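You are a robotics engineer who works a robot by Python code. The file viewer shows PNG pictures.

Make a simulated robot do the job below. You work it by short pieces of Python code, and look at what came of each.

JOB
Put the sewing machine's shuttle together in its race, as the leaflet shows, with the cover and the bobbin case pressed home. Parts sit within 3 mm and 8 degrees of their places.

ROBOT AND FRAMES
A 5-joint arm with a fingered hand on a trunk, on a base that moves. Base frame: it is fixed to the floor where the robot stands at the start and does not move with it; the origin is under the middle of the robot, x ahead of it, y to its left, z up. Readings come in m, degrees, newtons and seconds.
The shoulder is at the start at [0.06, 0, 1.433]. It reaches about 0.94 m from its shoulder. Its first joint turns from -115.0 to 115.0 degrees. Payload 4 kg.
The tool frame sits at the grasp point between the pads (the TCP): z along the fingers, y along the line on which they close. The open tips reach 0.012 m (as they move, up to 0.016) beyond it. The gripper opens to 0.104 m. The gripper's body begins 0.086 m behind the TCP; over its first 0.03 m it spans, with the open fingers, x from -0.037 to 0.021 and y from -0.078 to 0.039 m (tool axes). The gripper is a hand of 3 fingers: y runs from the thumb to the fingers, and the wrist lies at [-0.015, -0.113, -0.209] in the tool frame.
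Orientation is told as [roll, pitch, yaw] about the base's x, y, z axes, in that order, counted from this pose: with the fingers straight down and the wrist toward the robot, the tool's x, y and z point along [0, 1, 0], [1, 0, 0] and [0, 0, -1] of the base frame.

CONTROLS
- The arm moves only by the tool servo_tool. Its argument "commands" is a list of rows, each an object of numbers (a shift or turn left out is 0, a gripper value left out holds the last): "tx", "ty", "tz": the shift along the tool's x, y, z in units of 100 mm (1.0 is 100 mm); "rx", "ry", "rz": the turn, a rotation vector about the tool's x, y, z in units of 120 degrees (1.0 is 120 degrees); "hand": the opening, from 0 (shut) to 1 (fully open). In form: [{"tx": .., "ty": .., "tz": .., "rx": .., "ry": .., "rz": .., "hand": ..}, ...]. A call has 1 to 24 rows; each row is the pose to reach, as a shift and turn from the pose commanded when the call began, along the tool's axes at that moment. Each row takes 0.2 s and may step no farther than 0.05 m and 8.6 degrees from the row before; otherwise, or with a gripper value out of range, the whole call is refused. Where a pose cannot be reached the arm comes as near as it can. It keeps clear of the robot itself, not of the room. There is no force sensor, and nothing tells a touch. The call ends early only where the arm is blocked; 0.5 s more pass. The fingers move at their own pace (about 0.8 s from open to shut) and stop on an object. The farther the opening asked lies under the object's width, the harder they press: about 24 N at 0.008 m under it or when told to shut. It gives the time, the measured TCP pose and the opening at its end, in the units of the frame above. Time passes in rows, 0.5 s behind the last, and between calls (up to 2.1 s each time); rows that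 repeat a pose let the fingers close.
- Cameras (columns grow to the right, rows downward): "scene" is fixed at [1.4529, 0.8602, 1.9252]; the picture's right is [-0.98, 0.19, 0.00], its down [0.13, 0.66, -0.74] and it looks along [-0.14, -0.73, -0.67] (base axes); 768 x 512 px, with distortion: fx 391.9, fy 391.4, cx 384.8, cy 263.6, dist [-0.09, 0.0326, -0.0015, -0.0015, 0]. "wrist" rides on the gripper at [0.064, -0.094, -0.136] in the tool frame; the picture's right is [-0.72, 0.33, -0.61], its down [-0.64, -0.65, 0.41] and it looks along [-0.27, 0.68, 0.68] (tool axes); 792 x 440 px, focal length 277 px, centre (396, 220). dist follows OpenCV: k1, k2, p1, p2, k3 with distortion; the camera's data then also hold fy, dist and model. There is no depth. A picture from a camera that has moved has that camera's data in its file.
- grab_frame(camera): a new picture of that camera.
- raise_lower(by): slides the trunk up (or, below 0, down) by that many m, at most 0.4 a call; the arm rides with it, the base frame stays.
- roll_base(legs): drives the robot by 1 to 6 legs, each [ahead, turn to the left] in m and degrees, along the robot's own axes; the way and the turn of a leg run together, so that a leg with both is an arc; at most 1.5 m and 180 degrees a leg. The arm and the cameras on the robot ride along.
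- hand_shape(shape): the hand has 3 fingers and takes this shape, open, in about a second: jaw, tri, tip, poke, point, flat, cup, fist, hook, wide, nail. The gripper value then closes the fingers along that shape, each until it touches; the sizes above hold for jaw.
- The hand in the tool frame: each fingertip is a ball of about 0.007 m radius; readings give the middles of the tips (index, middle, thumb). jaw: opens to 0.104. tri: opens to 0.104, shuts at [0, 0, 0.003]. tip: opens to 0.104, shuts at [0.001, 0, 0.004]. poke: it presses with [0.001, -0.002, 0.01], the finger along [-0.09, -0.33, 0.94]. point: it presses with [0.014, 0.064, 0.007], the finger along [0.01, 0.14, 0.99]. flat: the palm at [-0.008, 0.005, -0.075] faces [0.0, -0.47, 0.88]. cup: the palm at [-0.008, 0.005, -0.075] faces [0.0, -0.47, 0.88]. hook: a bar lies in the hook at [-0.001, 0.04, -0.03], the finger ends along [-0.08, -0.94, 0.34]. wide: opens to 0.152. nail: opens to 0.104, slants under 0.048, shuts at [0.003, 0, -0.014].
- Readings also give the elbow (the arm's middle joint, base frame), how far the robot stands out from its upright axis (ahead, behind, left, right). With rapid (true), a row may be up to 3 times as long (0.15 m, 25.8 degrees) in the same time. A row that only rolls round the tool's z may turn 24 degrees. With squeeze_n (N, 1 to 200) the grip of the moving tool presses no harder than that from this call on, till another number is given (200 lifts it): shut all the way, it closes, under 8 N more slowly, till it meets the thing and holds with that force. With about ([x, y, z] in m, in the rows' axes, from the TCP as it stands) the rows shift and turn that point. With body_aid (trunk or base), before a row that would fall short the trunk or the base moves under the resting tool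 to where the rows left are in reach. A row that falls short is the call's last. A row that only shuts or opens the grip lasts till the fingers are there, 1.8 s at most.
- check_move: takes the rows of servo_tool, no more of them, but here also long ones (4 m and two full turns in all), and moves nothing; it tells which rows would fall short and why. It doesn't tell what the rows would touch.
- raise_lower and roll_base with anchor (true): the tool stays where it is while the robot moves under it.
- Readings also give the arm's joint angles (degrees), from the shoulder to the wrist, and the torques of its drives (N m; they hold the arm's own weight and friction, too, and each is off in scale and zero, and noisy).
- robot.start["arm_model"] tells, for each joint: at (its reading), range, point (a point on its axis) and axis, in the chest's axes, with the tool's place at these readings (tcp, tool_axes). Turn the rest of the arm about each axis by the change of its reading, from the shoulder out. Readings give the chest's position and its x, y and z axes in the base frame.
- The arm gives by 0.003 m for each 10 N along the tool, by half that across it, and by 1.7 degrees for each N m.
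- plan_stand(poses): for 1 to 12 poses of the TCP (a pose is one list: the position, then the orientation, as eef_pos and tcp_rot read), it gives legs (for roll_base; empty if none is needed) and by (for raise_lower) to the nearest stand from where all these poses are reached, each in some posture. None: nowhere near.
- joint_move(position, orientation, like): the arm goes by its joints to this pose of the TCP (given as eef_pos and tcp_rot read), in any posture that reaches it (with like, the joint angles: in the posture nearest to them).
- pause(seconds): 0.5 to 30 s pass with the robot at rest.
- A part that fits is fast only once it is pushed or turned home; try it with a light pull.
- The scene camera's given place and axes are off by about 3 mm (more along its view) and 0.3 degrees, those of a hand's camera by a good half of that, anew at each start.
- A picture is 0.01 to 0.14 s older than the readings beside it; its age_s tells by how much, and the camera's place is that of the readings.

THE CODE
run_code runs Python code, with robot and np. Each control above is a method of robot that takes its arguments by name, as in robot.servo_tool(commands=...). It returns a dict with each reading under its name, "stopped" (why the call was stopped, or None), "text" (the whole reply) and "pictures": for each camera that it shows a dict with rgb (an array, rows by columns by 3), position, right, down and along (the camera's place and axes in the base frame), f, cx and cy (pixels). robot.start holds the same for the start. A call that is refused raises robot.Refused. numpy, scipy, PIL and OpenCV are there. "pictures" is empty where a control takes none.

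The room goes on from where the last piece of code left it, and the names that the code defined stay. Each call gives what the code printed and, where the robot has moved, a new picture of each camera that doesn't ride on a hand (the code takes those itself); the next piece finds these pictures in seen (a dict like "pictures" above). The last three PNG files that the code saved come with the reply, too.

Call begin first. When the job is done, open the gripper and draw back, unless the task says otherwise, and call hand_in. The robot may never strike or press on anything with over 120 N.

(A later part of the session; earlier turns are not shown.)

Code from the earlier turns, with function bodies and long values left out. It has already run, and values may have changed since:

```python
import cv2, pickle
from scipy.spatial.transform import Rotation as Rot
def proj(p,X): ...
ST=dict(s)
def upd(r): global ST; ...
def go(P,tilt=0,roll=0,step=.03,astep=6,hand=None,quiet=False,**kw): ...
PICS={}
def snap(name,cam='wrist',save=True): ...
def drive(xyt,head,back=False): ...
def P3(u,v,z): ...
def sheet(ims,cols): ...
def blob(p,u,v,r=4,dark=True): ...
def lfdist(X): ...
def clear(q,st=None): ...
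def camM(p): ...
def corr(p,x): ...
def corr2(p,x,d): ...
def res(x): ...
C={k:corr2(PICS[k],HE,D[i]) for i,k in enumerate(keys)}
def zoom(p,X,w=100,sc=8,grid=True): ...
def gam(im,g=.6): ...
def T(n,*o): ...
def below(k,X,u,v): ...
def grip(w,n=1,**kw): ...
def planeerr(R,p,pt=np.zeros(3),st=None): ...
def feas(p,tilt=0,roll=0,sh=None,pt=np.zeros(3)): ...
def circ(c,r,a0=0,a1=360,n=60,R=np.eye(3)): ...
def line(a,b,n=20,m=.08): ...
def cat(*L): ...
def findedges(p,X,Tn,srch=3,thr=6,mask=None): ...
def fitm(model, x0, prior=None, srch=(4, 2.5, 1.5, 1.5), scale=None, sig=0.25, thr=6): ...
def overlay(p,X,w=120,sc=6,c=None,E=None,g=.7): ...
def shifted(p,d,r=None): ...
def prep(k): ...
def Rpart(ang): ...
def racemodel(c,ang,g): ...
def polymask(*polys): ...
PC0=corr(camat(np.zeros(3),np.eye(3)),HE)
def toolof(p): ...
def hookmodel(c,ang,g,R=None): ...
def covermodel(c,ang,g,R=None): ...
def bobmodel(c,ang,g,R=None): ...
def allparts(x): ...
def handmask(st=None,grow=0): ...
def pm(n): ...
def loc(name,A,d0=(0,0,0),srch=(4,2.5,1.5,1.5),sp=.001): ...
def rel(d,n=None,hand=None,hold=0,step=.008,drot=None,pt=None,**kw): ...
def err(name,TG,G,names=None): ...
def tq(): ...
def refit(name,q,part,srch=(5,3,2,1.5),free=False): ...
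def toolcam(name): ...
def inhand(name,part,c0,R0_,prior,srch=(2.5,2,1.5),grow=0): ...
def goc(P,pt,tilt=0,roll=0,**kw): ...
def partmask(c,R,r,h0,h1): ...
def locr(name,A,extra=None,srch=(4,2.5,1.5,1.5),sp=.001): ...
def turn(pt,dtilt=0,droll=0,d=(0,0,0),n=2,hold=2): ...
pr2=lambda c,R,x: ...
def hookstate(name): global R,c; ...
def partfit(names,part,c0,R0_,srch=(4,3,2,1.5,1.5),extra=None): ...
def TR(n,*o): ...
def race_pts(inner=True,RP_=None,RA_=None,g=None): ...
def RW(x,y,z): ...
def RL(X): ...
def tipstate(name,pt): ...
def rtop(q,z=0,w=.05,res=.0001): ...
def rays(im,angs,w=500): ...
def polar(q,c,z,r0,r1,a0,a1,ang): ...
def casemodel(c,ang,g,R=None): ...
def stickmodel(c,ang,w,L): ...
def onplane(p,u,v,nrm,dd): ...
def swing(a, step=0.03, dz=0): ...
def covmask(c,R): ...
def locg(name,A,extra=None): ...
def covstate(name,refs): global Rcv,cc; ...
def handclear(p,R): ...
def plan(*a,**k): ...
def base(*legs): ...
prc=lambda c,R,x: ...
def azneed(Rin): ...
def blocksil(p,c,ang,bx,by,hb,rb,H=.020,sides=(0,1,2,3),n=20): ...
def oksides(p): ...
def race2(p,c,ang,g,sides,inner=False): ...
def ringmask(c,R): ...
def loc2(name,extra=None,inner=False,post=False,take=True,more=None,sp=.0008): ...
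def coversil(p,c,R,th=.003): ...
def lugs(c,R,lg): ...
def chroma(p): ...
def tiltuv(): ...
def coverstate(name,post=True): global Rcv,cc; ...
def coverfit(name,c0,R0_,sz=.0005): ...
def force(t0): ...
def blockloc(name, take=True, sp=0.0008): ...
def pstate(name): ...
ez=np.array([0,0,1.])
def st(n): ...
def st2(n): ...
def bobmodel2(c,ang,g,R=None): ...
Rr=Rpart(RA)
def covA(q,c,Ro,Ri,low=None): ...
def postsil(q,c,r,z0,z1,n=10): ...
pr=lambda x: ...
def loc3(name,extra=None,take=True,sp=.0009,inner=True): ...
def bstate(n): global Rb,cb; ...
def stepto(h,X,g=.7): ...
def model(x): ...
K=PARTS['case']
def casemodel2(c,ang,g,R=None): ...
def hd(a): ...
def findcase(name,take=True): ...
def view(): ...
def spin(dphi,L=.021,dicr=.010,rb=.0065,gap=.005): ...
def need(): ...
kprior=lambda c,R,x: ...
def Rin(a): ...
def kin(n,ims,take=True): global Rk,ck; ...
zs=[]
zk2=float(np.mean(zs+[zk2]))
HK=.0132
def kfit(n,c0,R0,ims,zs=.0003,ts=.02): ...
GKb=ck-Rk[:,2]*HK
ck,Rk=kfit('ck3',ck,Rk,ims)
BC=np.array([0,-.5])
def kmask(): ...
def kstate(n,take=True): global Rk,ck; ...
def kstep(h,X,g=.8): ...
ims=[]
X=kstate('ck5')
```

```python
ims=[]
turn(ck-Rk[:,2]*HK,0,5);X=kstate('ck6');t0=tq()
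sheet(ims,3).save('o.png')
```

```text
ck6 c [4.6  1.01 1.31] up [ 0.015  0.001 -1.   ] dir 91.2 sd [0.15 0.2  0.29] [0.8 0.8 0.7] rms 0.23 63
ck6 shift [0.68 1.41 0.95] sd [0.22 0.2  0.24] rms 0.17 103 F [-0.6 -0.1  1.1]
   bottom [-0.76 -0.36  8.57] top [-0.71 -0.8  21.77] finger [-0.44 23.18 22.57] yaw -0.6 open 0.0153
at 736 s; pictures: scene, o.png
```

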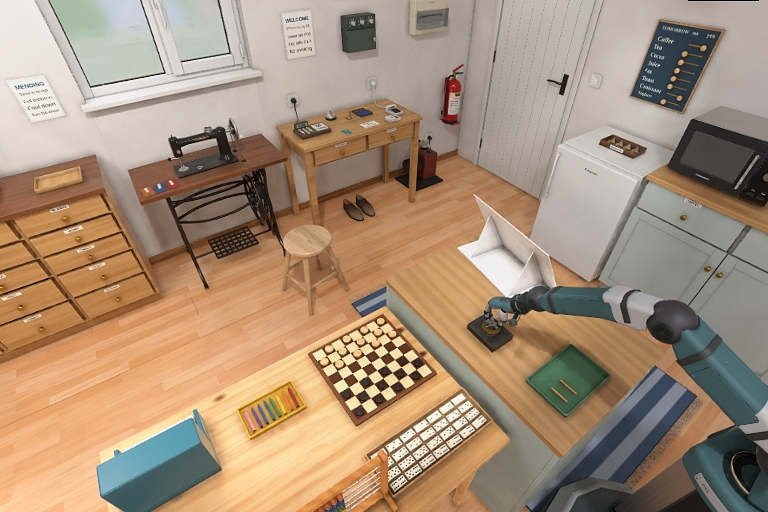

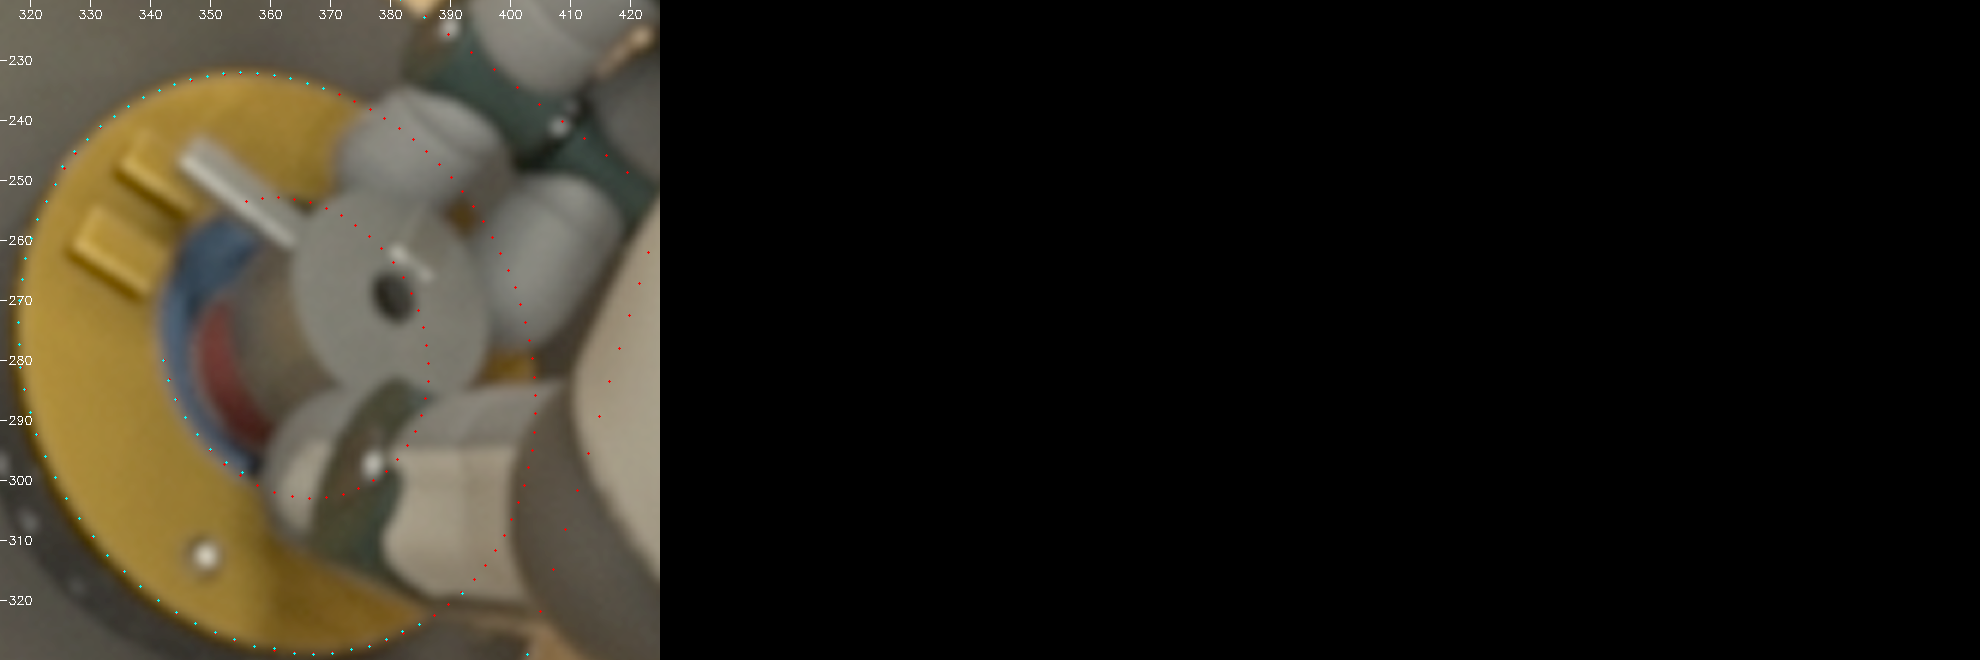

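```python
ims=[]
kstep(7.3,X,.9);X=kstate('ck7')
for k in range(2):
    if np.linalg.norm(RL(X)[:2]-BC)<.45: break
    kstep(7.2,X,.8);X=kstate('ck7_%d'%k)
kstep(4.8,X,.6);X=kstate('ck8')
sheet(ims[-3:],3).save('o.png')
```

```text
ck7 c [4.08 1.35 1.26] up [-0.009  0.018 -1.   ] dir 91.2 sd [0.15 0.21 0.29] [0.8 0.9 0.7] rms 0.31 61
ck7 shift [-0.18  1.91  0.6 ] sd [0.22 0.19 0.24] rms 0.14 105 F [ 0.1  0.2 -0.1]
   bottom [ 0.2  -1.12  7.41] top [ 0.43 -1.86 20.59] finger [ 0.66 22.1  21.93] yaw -0.5 open 0.0163
ck7_0 c [3.99 0.61 1.31] up [-0.043  0.026 -0.999] dir 88.8 sd [0.15 0.21 0.29] [0.7 0.9 0.7] rms 0.32 63
ck7_0 shift [-0.15  1.85  2.01] sd [0.22 0.19 0.24] rms 0.14 104 F [ 0.4 -0.1 -0.1]
   bottom [0.03 0.13 7.4 ] top [ 0.35 -1.09 20.54] finger [ 1.58 22.77 22.74] yaw -2.9 open 0.0139
ck7_1 c [3.67 1.51 1.32] up [-0.015  0.017 -1.   ] dir 91.1 sd [0.15 0.21 0.29] [0.8 0.8 0.7] rms 0.28 61
ck7_1 shift [-0.51  0.4   0.23] sd [0.22 0.19 0.24] rms 0.13 105 F [ 0.1  0.3 -0.4]
   bottom [ 0.33 -1.21  7.15] top [ 0.57 -2.06 20.32] finger [ 0.85 21.89 21.85] yaw -0.7 open 0.0163
ck8 c [3.83 1.41 1.31] up [-0.013  0.001 -1.   ] dir 87.3 sd [0.19 0.24 0.29] [1.  1.  0.9] rms 0.26 47
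ck8 shift [-0.27  1.1   0.89] sd [0.22 0.18 0.23] rms 0.13 104 F [-0.4 -0.6  1.9]
   bottom [ 0.86 -0.77  5.44] top [ 0.86 -1.58 18.61] finger [ 2.72 22.3  20.08] yaw -4.5 open 0.0159
at 740 s; pictures: scene, o.png
```

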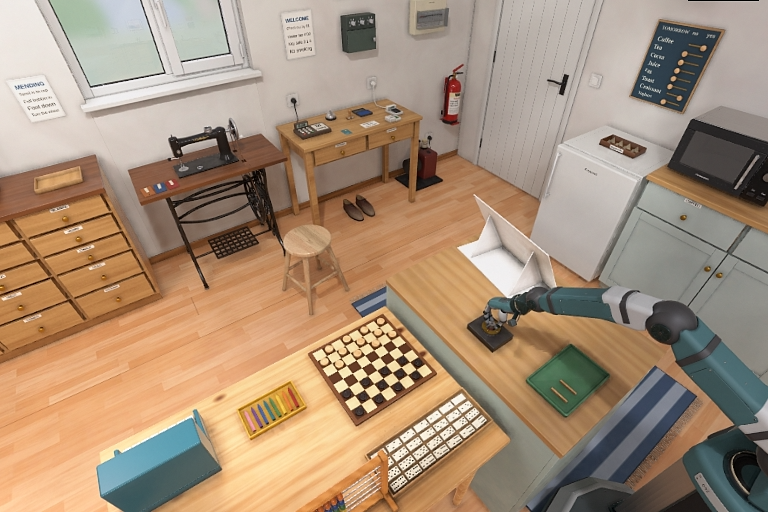

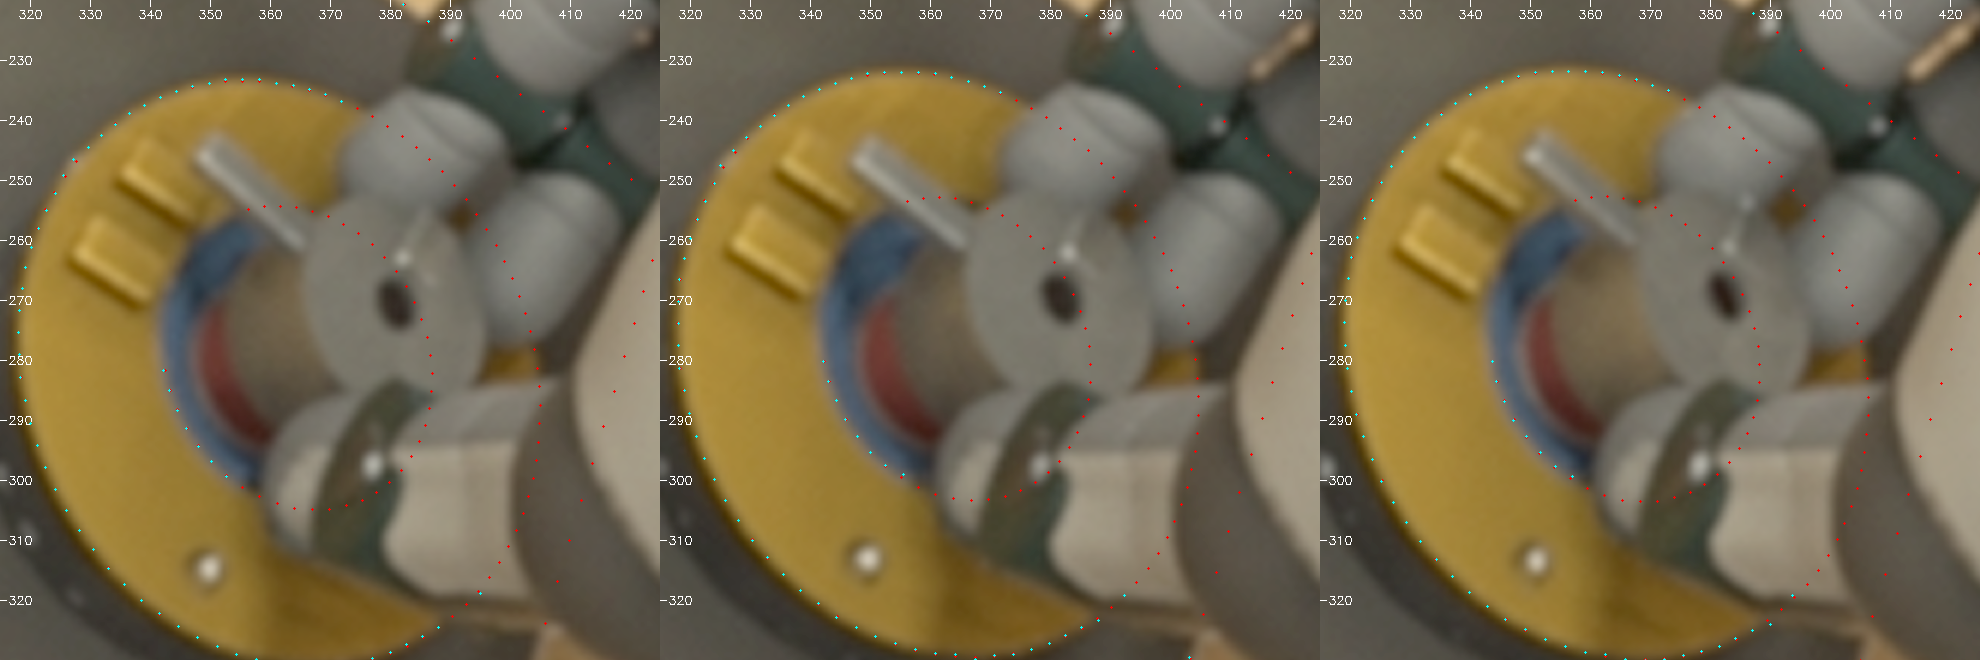

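```python
ims=[]
for n,t in (('ck6',0),('ck7',0),('ck7_0',.08),('ck7_1',.03),('ck8',.2)):
    R0_=Rot.from_rotvec([0,t,0]).as_matrix()@Rin(91)
    c_,R_=kfit(n,np.array([.004,.0012,zk2]),R0_,ims,zs=.0007,ts=.3)
    tp,tR=toolof(C[n]);X_=tp+tR@(c_-R_[:,2]*HK);W=Rr.T@tR@R_
    print('   bottom',RL(X_).round(2),'top',RL(tp+tR@c_).round(2),'up',W[:,2].round(3),'yaw',round(np.degrees(np.arctan2(-W[0,1],W[1,1])),1),PICS[n]['st']['fingertips'],'tcp',RL(tp).round(1))
sheet(ims,3).save('o.png')
```

```text
ck6 c [4.65 0.92 1.18] up [ 0.037  0.017 -0.999] dir 90.3 sd [0.26 0.37 0.59] [1.2 1.2 1. ] rms 0.14 63
   bottom [-1.07 -0.6   8.7 ] top [-0.79 -0.76 21.9 ] up [ 0.021 -0.012  1.   ] yaw -1.5 [[0.01, 0.0171, 0.0057], [-0.0087, 0.0126, 0.0027], [-0.0001, -0.0176, 0.003]] tcp [-1.9 -5.4 22.9]
ck7 c [4.25 1.1  0.9 ] up [ 0.001  0.044 -0.999] dir 90.8 sd [0.26 0.37 0.6 ] [1.2 1.3 1. ] rms 0.26 62
   bottom [-0.4  -1.07  7.79] top [ 0.18 -1.7  20.96] up [ 0.044 -0.047  0.998] yaw -0.9 [[0.009, 0.0175, 0.0041], [-0.0087, 0.0126, 0.0027], [0.0001, -0.016, 0.0027]] tcp [-1.  -6.  21.7]
ck7_0 c [4.09 0.42 1.08] up [-0.071  0.034 -0.997] dir 89.8 sd [0.26 0.37 0.59] [1.2 1.3 1. ] rms 0.26 62
   bottom [-0.26  0.6   7.69] top [ 0.16 -1.   20.78] up [ 0.032 -0.122  0.992] yaw -1.9 [[0.0089, 0.0177, 0.0052], [-0.0094, 0.0138, 0.004], [0.0008, -0.0166, 0.0038]] tcp [-0.4 -5.1 21.7]
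ck7_1 c [3.78 1.34 1.08] up [-0.025  0.024 -0.999] dir 91.5 sd [0.27 0.38 0.6 ] [1.2 1.3 1. ] rms 0.24 61
   bottom [ 0.07 -0.98  7.4 ] top [ 0.4  -1.95 20.56] up [ 0.025 -0.074  0.997] yaw -0.3 [[0.0088, 0.0166, 0.0047], [-0.0094, 0.0138, 0.004], [-0.0007, -0.0154, 0.0035]] tcp [-1.1 -5.7 21.5]
ck8 c [3.68 1.55 0.69] up [-0.095  0.112 -0.989] dir 92.5 sd [0.27 0.39 0.58] [1.  1.1 1. ] rms 0.45 65
   bottom [-0.44  0.15  6.24] top [ 0.99 -1.77 19.23] up [ 0.108 -0.146  0.983] yaw 0.7 [[0.0088, 0.0166, 0.0047], [-0.0101, 0.0142, 0.0021], [-0.0007, -0.0154, 0.0035]] tcp [-0.7 -5.4 19.7]
at 740 s; pictures: o.png
```

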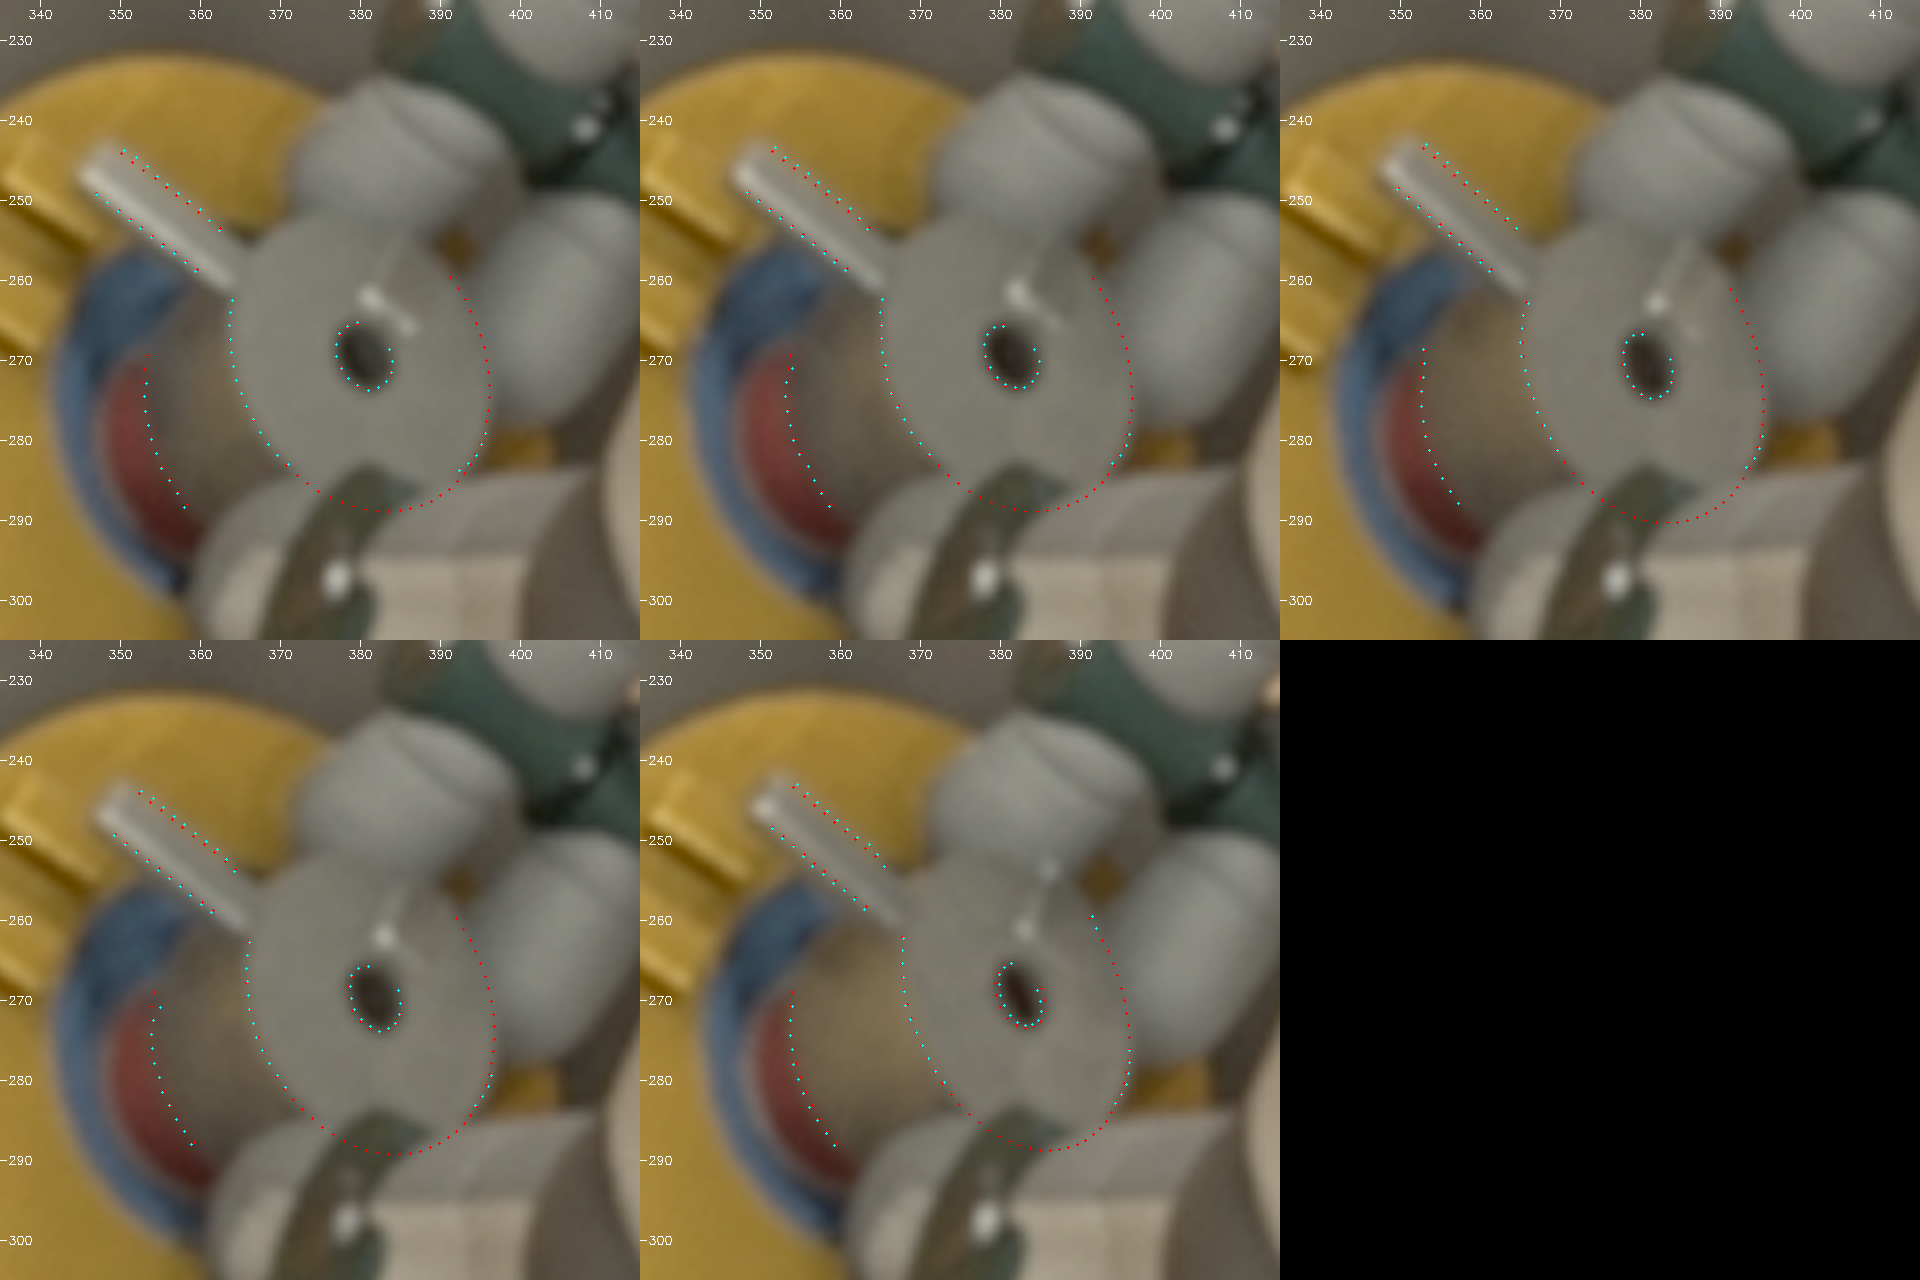

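```python
ims=[]
def kfree(n,c0,R0_,zs=.0004,ts=.3):
    c_,R_=kfit(n,c0,R0_,ims,zs=zs,ts=ts)
    tp,tR=toolof(C[n]);X_=tp+tR@(c_-R_[:,2]*HK);W=Rr.T@tR@R_
    rim=np.array([RL(p) for p in circ(X_,.011,n=36,R=tR@R_)[0]]);rr_=np.linalg.norm(rim[:,:2]-BC,axis=1)
    i=rr_.argmin()
    print('   bottom',RL(X_).round(2),'top',RL(tp+tR@c_).round(2),'up',W[:,2].round(3),'yaw',round(np.degrees(np.arctan2(-W[0,1],W[1,1])),1),'rim z',rim[:,2].min().round(1),rim[:,2].max().round(1),'nearest rim r',rr_[i].round(2),rim[i].round(1),'tcp',RL(tp).round(1))
    return c_,R_,X_
zk2=.0013
for n in ('ck1','ck2','ck3','ck5'):
    c_,R_=kfit(n,np.array([.004,.0015,.002]),Rin(89),[],zs=.005,ts=.03)
zk2=.003
for n,t in (('ck5',0),('ck6',0),('ck7',0),('ck7_0',.08),('ck7_1',.03),('ck8',.2)):
    R0_=Rot.from_rotvec([t*.8,t*.7,0]).as_matrix()@Rin(91)
    ck,Rk,X=kfree(n,np.array([.0032,.0023,zk2]),R0_)
sheet(ims[-3:],3).save('o.png')
```

```text
ck1 c [3.99 1.74 0.58] up [ 0.017 -0.007 -1.   ] dir 88.6 sd [0.44 0.63 1.01] [0.9 1.  0.9] rms 0.18 61
ck2 c [3.02 2.81 3.88] up [-0.004  0.002 -1.   ] dir 87.9 sd [0.51 0.66 1.15] [0.9 1.  0.9] rms 0.16 62
ck3 c [4.93 0.39 0.23] up [ 0.016  0.002 -1.   ] dir 89.3 sd [0.39 0.57 0.92] [0.9 1.  0.8] rms 0.25 64
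ck5 c [ 5.85 -1.11 -1.9 ] up [ 0.004  0.019 -1.   ] dir 91.8 sd [0.48 0.69 1.11] [1.  1.  0.9] rms 0.27 60
ck5 c [3.88 1.89 2.77] up [ 0.042  0.036 -0.998] dir 89.9 sd [0.18 0.28 0.38] [1.3 1.5 1.1] rms 0.37 63
   bottom [ 0.48 -1.32  7.28] top [ 0.93 -0.75 20.46] up [0.034 0.044 0.998] yaw 2.2 rim z 6.7 7.9 nearest rim r 10.05 [-5.4  8.   7.1] tcp [-0.8 -4.7 23.2]
ck6 c [3.97 1.9  2.81] up [ 0.045  0.028 -0.999] dir 89.7 sd [0.18 0.25 0.38] [1.2 1.2 1. ] rms 0.21 64
   bottom [-0.26 -1.33  7.05] top [ 0.16 -1.38 20.24] up [ 0.032 -0.004  0.999] yaw -2.1 rim z 6.7 7.4 nearest rim r 10.13 [3.9 8.9 7. ] tcp [-1.9 -5.4 22.9]
ck7 c [3.49 2.21 2.75] up [ 0.005  0.052 -0.999] dir 90.3 sd [0.19 0.26 0.38] [1.3 1.3 1. ] rms 0.33 62
   bottom [ 0.59 -1.83  5.9 ] top [ 1.27 -2.4  19.07] up [ 0.052 -0.043  0.998] yaw -1.4 rim z 5.2 6.6 nearest rim r 9.53 [-4.7  7.8  6.6] tcp [-1.  -6.  21.7]
ck7_0 c [3.4  1.43 2.76] up [-0.06   0.046 -0.997] dir 89.1 sd [0.18 0.25 0.38] [1.2 1.4 1.1] rms 0.32 63
   bottom [ 0.56 -0.17  5.97] top [ 1.14 -1.64 19.07] up [ 0.044 -0.111  0.993] yaw -2.6 rim z 4.7 7.3 nearest rim r 10.34 [-8.2 -6.8  5.6] tcp [-0.4 -5.1 21.7]
ck7_1 c [3.09 2.36 2.77] up [-0.013  0.038 -0.999] dir 90.8 sd [0.18 0.26 0.38] [1.2 1.4 1. ] rms 0.27 62
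   bottom [ 0.87 -1.78  5.68] top [ 1.39 -2.6  18.84] up [ 0.039 -0.063  0.997] yaw -1.0 rim z 4.9 6.5 nearest rim r 9.43 [-6.   6.7  6.5] tcp [-1.1 -5.7 21.5]
ck8 c [2.81 2.91 2.71] up [-0.082  0.11  -0.991] dir 91.9 sd [0.2  0.3  0.39] [1.  1.2 1.1] rms 0.51 65
   bottom [ 0.91 -0.82  4.16] top [ 2.32 -2.58 17.16] up [ 0.107 -0.133  0.985] yaw 0.1 rim z 2.3 6.0 nearest rim r 9.91 [-8.6  4.5  5.9] tcp [-0.7 -5.4 19.7]
at 740 s; pictures: o.png
```

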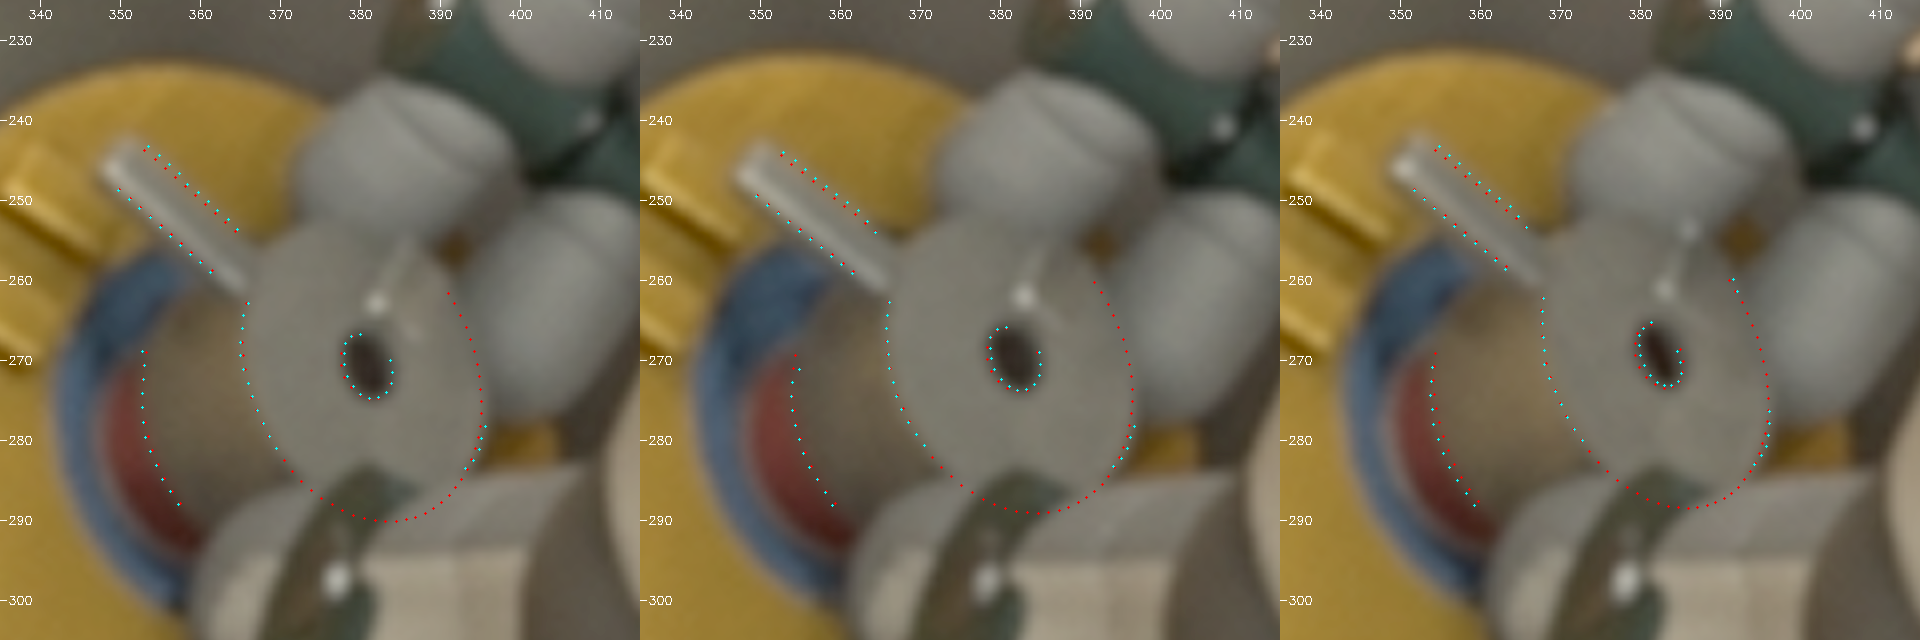

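```python
ims=[]
def kstate2(n,guess=None):
    global ck,Rk
    snap(n,save=False);best=None
    loc3(n,kmask(),take=False)
    ck,Rk=kfit(n,ck,Rk if guess is None else guess,[],zs=.0004,ts=.3)
    ck,Rk,X=kfree(n,ck,Rk);print('   open',ST['opening'],ST['fingertips']);return X
rel(Rr@np.array([-.0018,.0016,.0008]),step=.0009,hold=1)
X=kstate2('ck9',Rot.from_rotvec([.05,.05,0]).as_matrix()@Rin(91))
ims.append(gam(zoom(C['ck9'],(370,272),w=80,sc=8)[0],.7))
sheet(ims,3).save('o.png')
```

```text
ck9 shift [-0.05  1.45  0.98] sd [0.22 0.19 0.25] rms 0.14 97 F [ 0.5  0.  -0.5]
ck9 c [3.5  1.72 2.87] up [ 0.036  0.022 -0.999] dir 88.9 sd [0.19 0.26 0.38] [1.2 1.3 1. ] rms 0.21 64
ck9 c [3.5  1.71 2.89] up [ 0.042  0.029 -0.999] dir 88.5 sd [0.19 0.26 0.38] [1.2 1.3 1. ] rms 0.25 64
   bottom [-1.15 -0.15  3.44] top [-0.72 -0.29 16.63] up [ 0.033 -0.01   0.999] yaw -3.2 rim z 3.1 3.8 nearest rim r 9.79 [ 9.5 -2.7  3.1] tcp [-2.5 -3.9 19.3]
   open 0.0164 [[0.0088, 0.0166, 0.0047], [-0.0088, 0.0134, 0.0039], [0.0, -0.0174, 0.0024]]
at 741 s; pictures: scene, o.png
```

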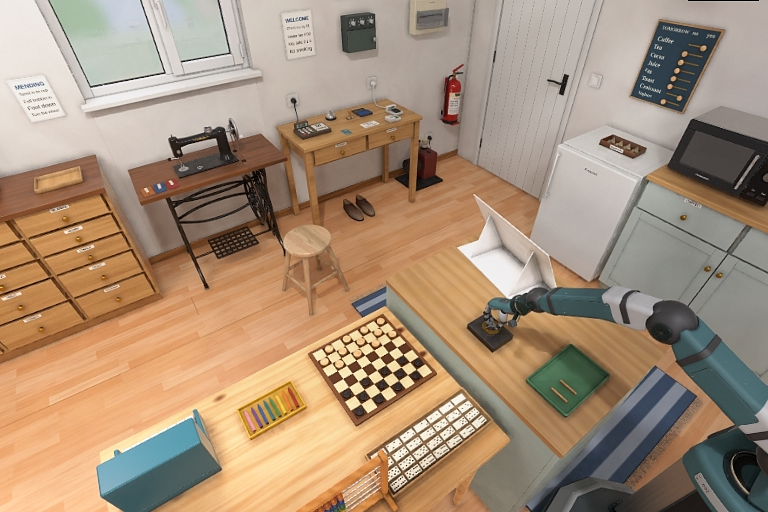

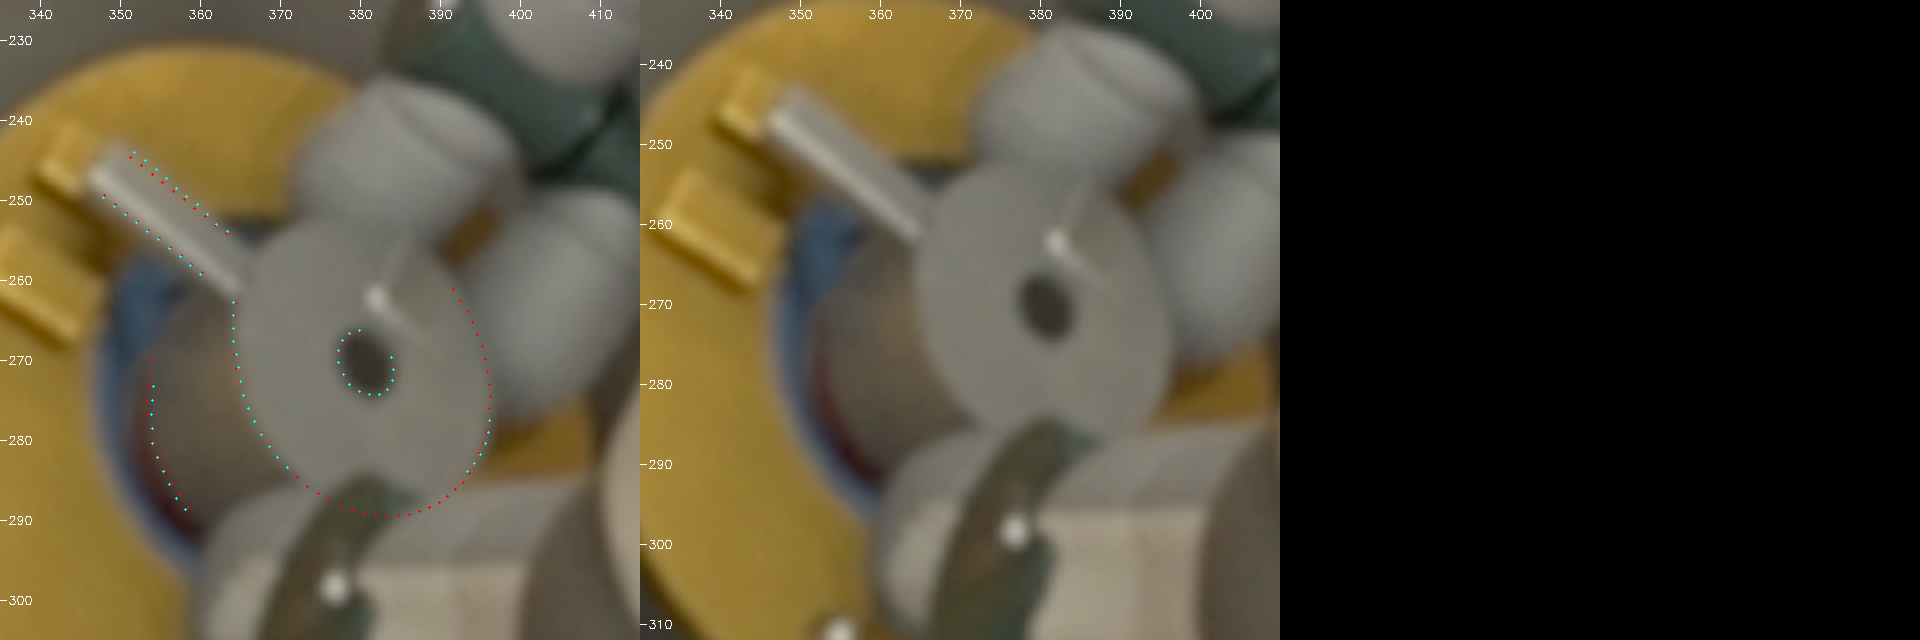

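```python
ims=[]
turn(ck-Rk[:,2]*HK*.7,0,-3.5,d=Rr@np.array([.0006,-.0002,-.001]),n=3)
X=kstate2('ck10')
ims.append(gam(zoom(C['ck10'],(370,272),w=80,sc=8)[0],.7))
sheet(ims,3).save('o.png')
```

```text
ck10 shift [0.5  1.84 1.31] sd [0.22 0.19 0.24] rms 0.21 97 F [-0.  -0.  -0.2]
ck10 c [3.26 1.44 2.93] up [ 0.04  -0.002 -0.999] dir 89.5 sd [0.18 0.25 0.38] [1.2 1.3 0.9] rms 0.27 64
ck10 c [3.26 1.44 2.92] up [ 0.038 -0.004 -0.999] dir 89.7 sd [0.18 0.26 0.38] [1.2 1.3 0.9] rms 0.27 64
   bottom [-0.27 -0.58  2.65] top [-0.34 -0.22 15.85] up [-0.005  0.027  1.   ] yaw 1.0 rim z 2.3 3.0 nearest rim r 10.72 [10.5  1.5  2.7] tcp [-1.7 -3.5 18.7]
   open 0.0147 [[0.0088, 0.0166, 0.0047], [-0.0088, 0.0134, 0.0039], [-0.0014, -0.0165, 0.0037]]
at 742 s; pictures: scene, o.png
```

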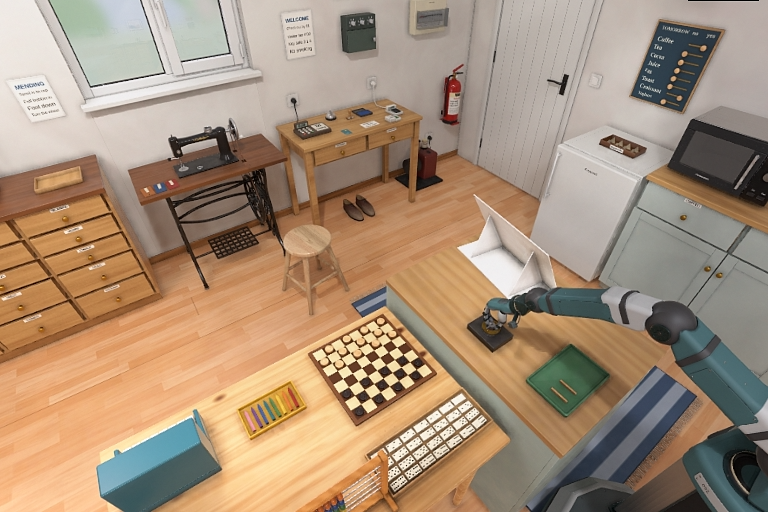

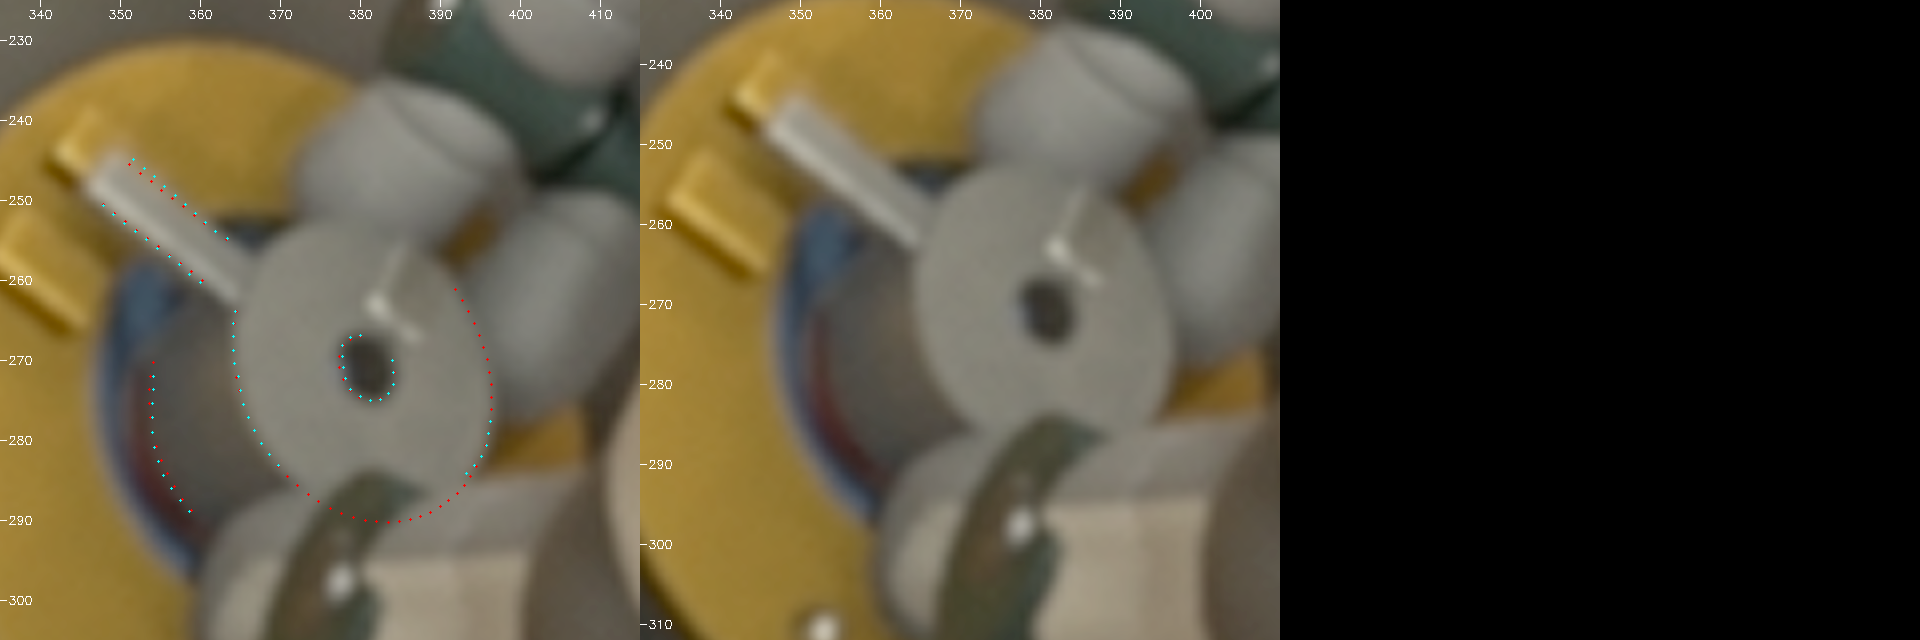

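```python
ims=[]
turn(ck-Rk[:,2]*HK*.7,0,.8,d=Rr@np.array([.0002,-.0002,-.0013]),n=2,hold=1)
X=kstate2('ck11')
W=Rr.T@toolof(C['ck11'])[1]@Rk;yaw=np.degrees(np.arctan2(-W[0,1],W[1,1]))
if abs(yaw-.3)<1.5:
    grip(.026,4);snap('ck12',save=False);loc3('ck12',kmask(),take=False);print(ST['opening'],ST['fingertips'])
    ims.append(gam(zoom(C['ck12'],(370,272),w=80,sc=8)[0],.7))
sheet(ims,3).save('o.png')
```

```text
ck11 shift [-0.72  2.21  0.87] sd [0.22 0.19 0.24] rms 0.18 98 F [-0.6 -0.2  1.6]
ck11 c [3.61 2.07 2.88] up [ 0.069  0.002 -0.998] dir 91.1 sd [0.19 0.26 0.38] [1.3 1.2 1. ] rms 0.22 60
ck11 c [3.62 2.06 2.87] up [ 0.064 -0.001 -0.998] dir 91.4 sd [0.19 0.26 0.38] [1.3 1.3 1. ] rms 0.23 60
   bottom [ 0.27 -0.15  2.09] top [ 0.3   0.41 15.27] up [0.002 0.042 0.999] yaw 1.9 rim z 1.6 2.5 nearest rim r 10.55 [-6.5 -8.8  2.5] tcp [-1.7 -3.3 18.1]
   open 0.0155 [[0.0088, 0.0159, 0.0042], [-0.009, 0.0127, 0.0028], [-0.0004, -0.016, 0.0037]]
at 744 s; pictures: scene, o.png
```

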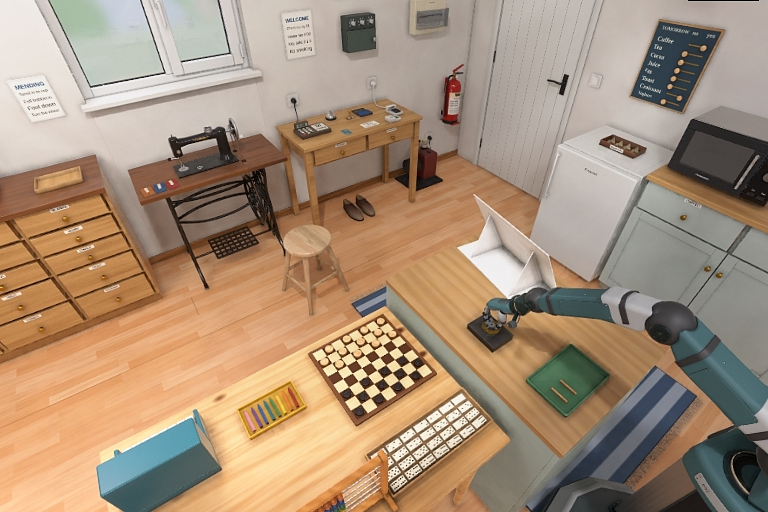

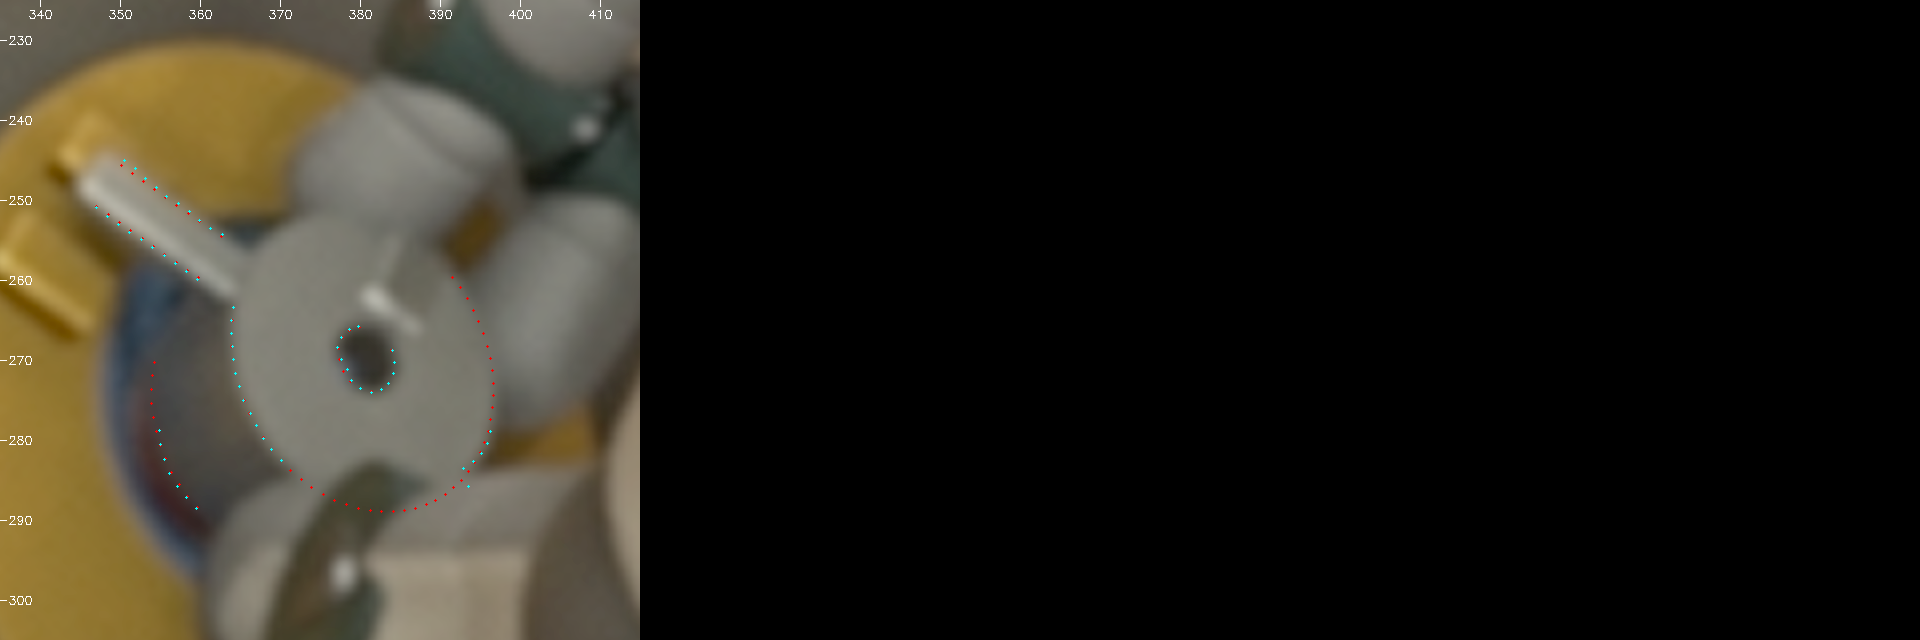

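```python
ims=[]
for k in range(3):
    turn(ck-Rk[:,2]*HK*.5,0,float(np.clip((yaw-.2)/.8,-2,2))*.8,d=Rr@np.array([0,-.0003*(k==0),.0003*(k==0)]),n=2,hold=1)
    X=kstate2('ck11_%d'%k)
    W=Rr.T@toolof(C['ck11_%d'%k])[1]@Rk;yaw=np.degrees(np.arctan2(-W[0,1],W[1,1]))
    if abs(yaw-.3)<1.1:
        grip(.026,4);snap('ck12',save=False);loc3('ck12',kmask(),take=False);print(ST['opening'],ST['fingertips'])
        ims.append(gam(zoom(C['ck12'],(370,272),w=80,sc=8)[0],.7));break
sheet(ims,3).save('o.png')
```

```text
ck11_0 shift [-0.28  1.5   0.77] sd [0.22 0.19 0.24] rms 0.18 98 F [-0.4 -0.4  3.5]
ck11_0 c [3.44 1.82 2.88] up [ 0.044  0.001 -0.999] dir 90.7 sd [0.19 0.26 0.38] [1.2 1.3 0.9] rms 0.19 59
ck11_0 c [3.44 1.82 2.88] up [ 0.046  0.002 -0.999] dir 90.7 sd [0.19 0.26 0.38] [1.2 1.3 0.9] rms 0.2 59
   bottom [-0.38 -0.66  2.2 ] top [-0.35 -0.59 15.4 ] up [0.003 0.006 1.   ] yaw -0.2 rim z 2.1 2.3 nearest rim r 10.59 [10.   3.1  2.1] tcp [-2.2 -4.1 18.1]
   open 0.0153 [[0.009, 0.0178, 0.0052], [-0.0097, 0.0149, 0.0037], [-0.0001, -0.0166, 0.0035]]
ck12 shift [-0.3   1.49  0.62] sd [0.22 0.2  0.25] rms 0.18 94 F [ 0.1 -0.7  2.5]
0.0264 [[0.0092, 0.023, 0.004], [-0.0086, 0.0206, 0.0038], [-0.0012, -0.021, 0.0035]]
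at 746 s; pictures: scene, o.png
```

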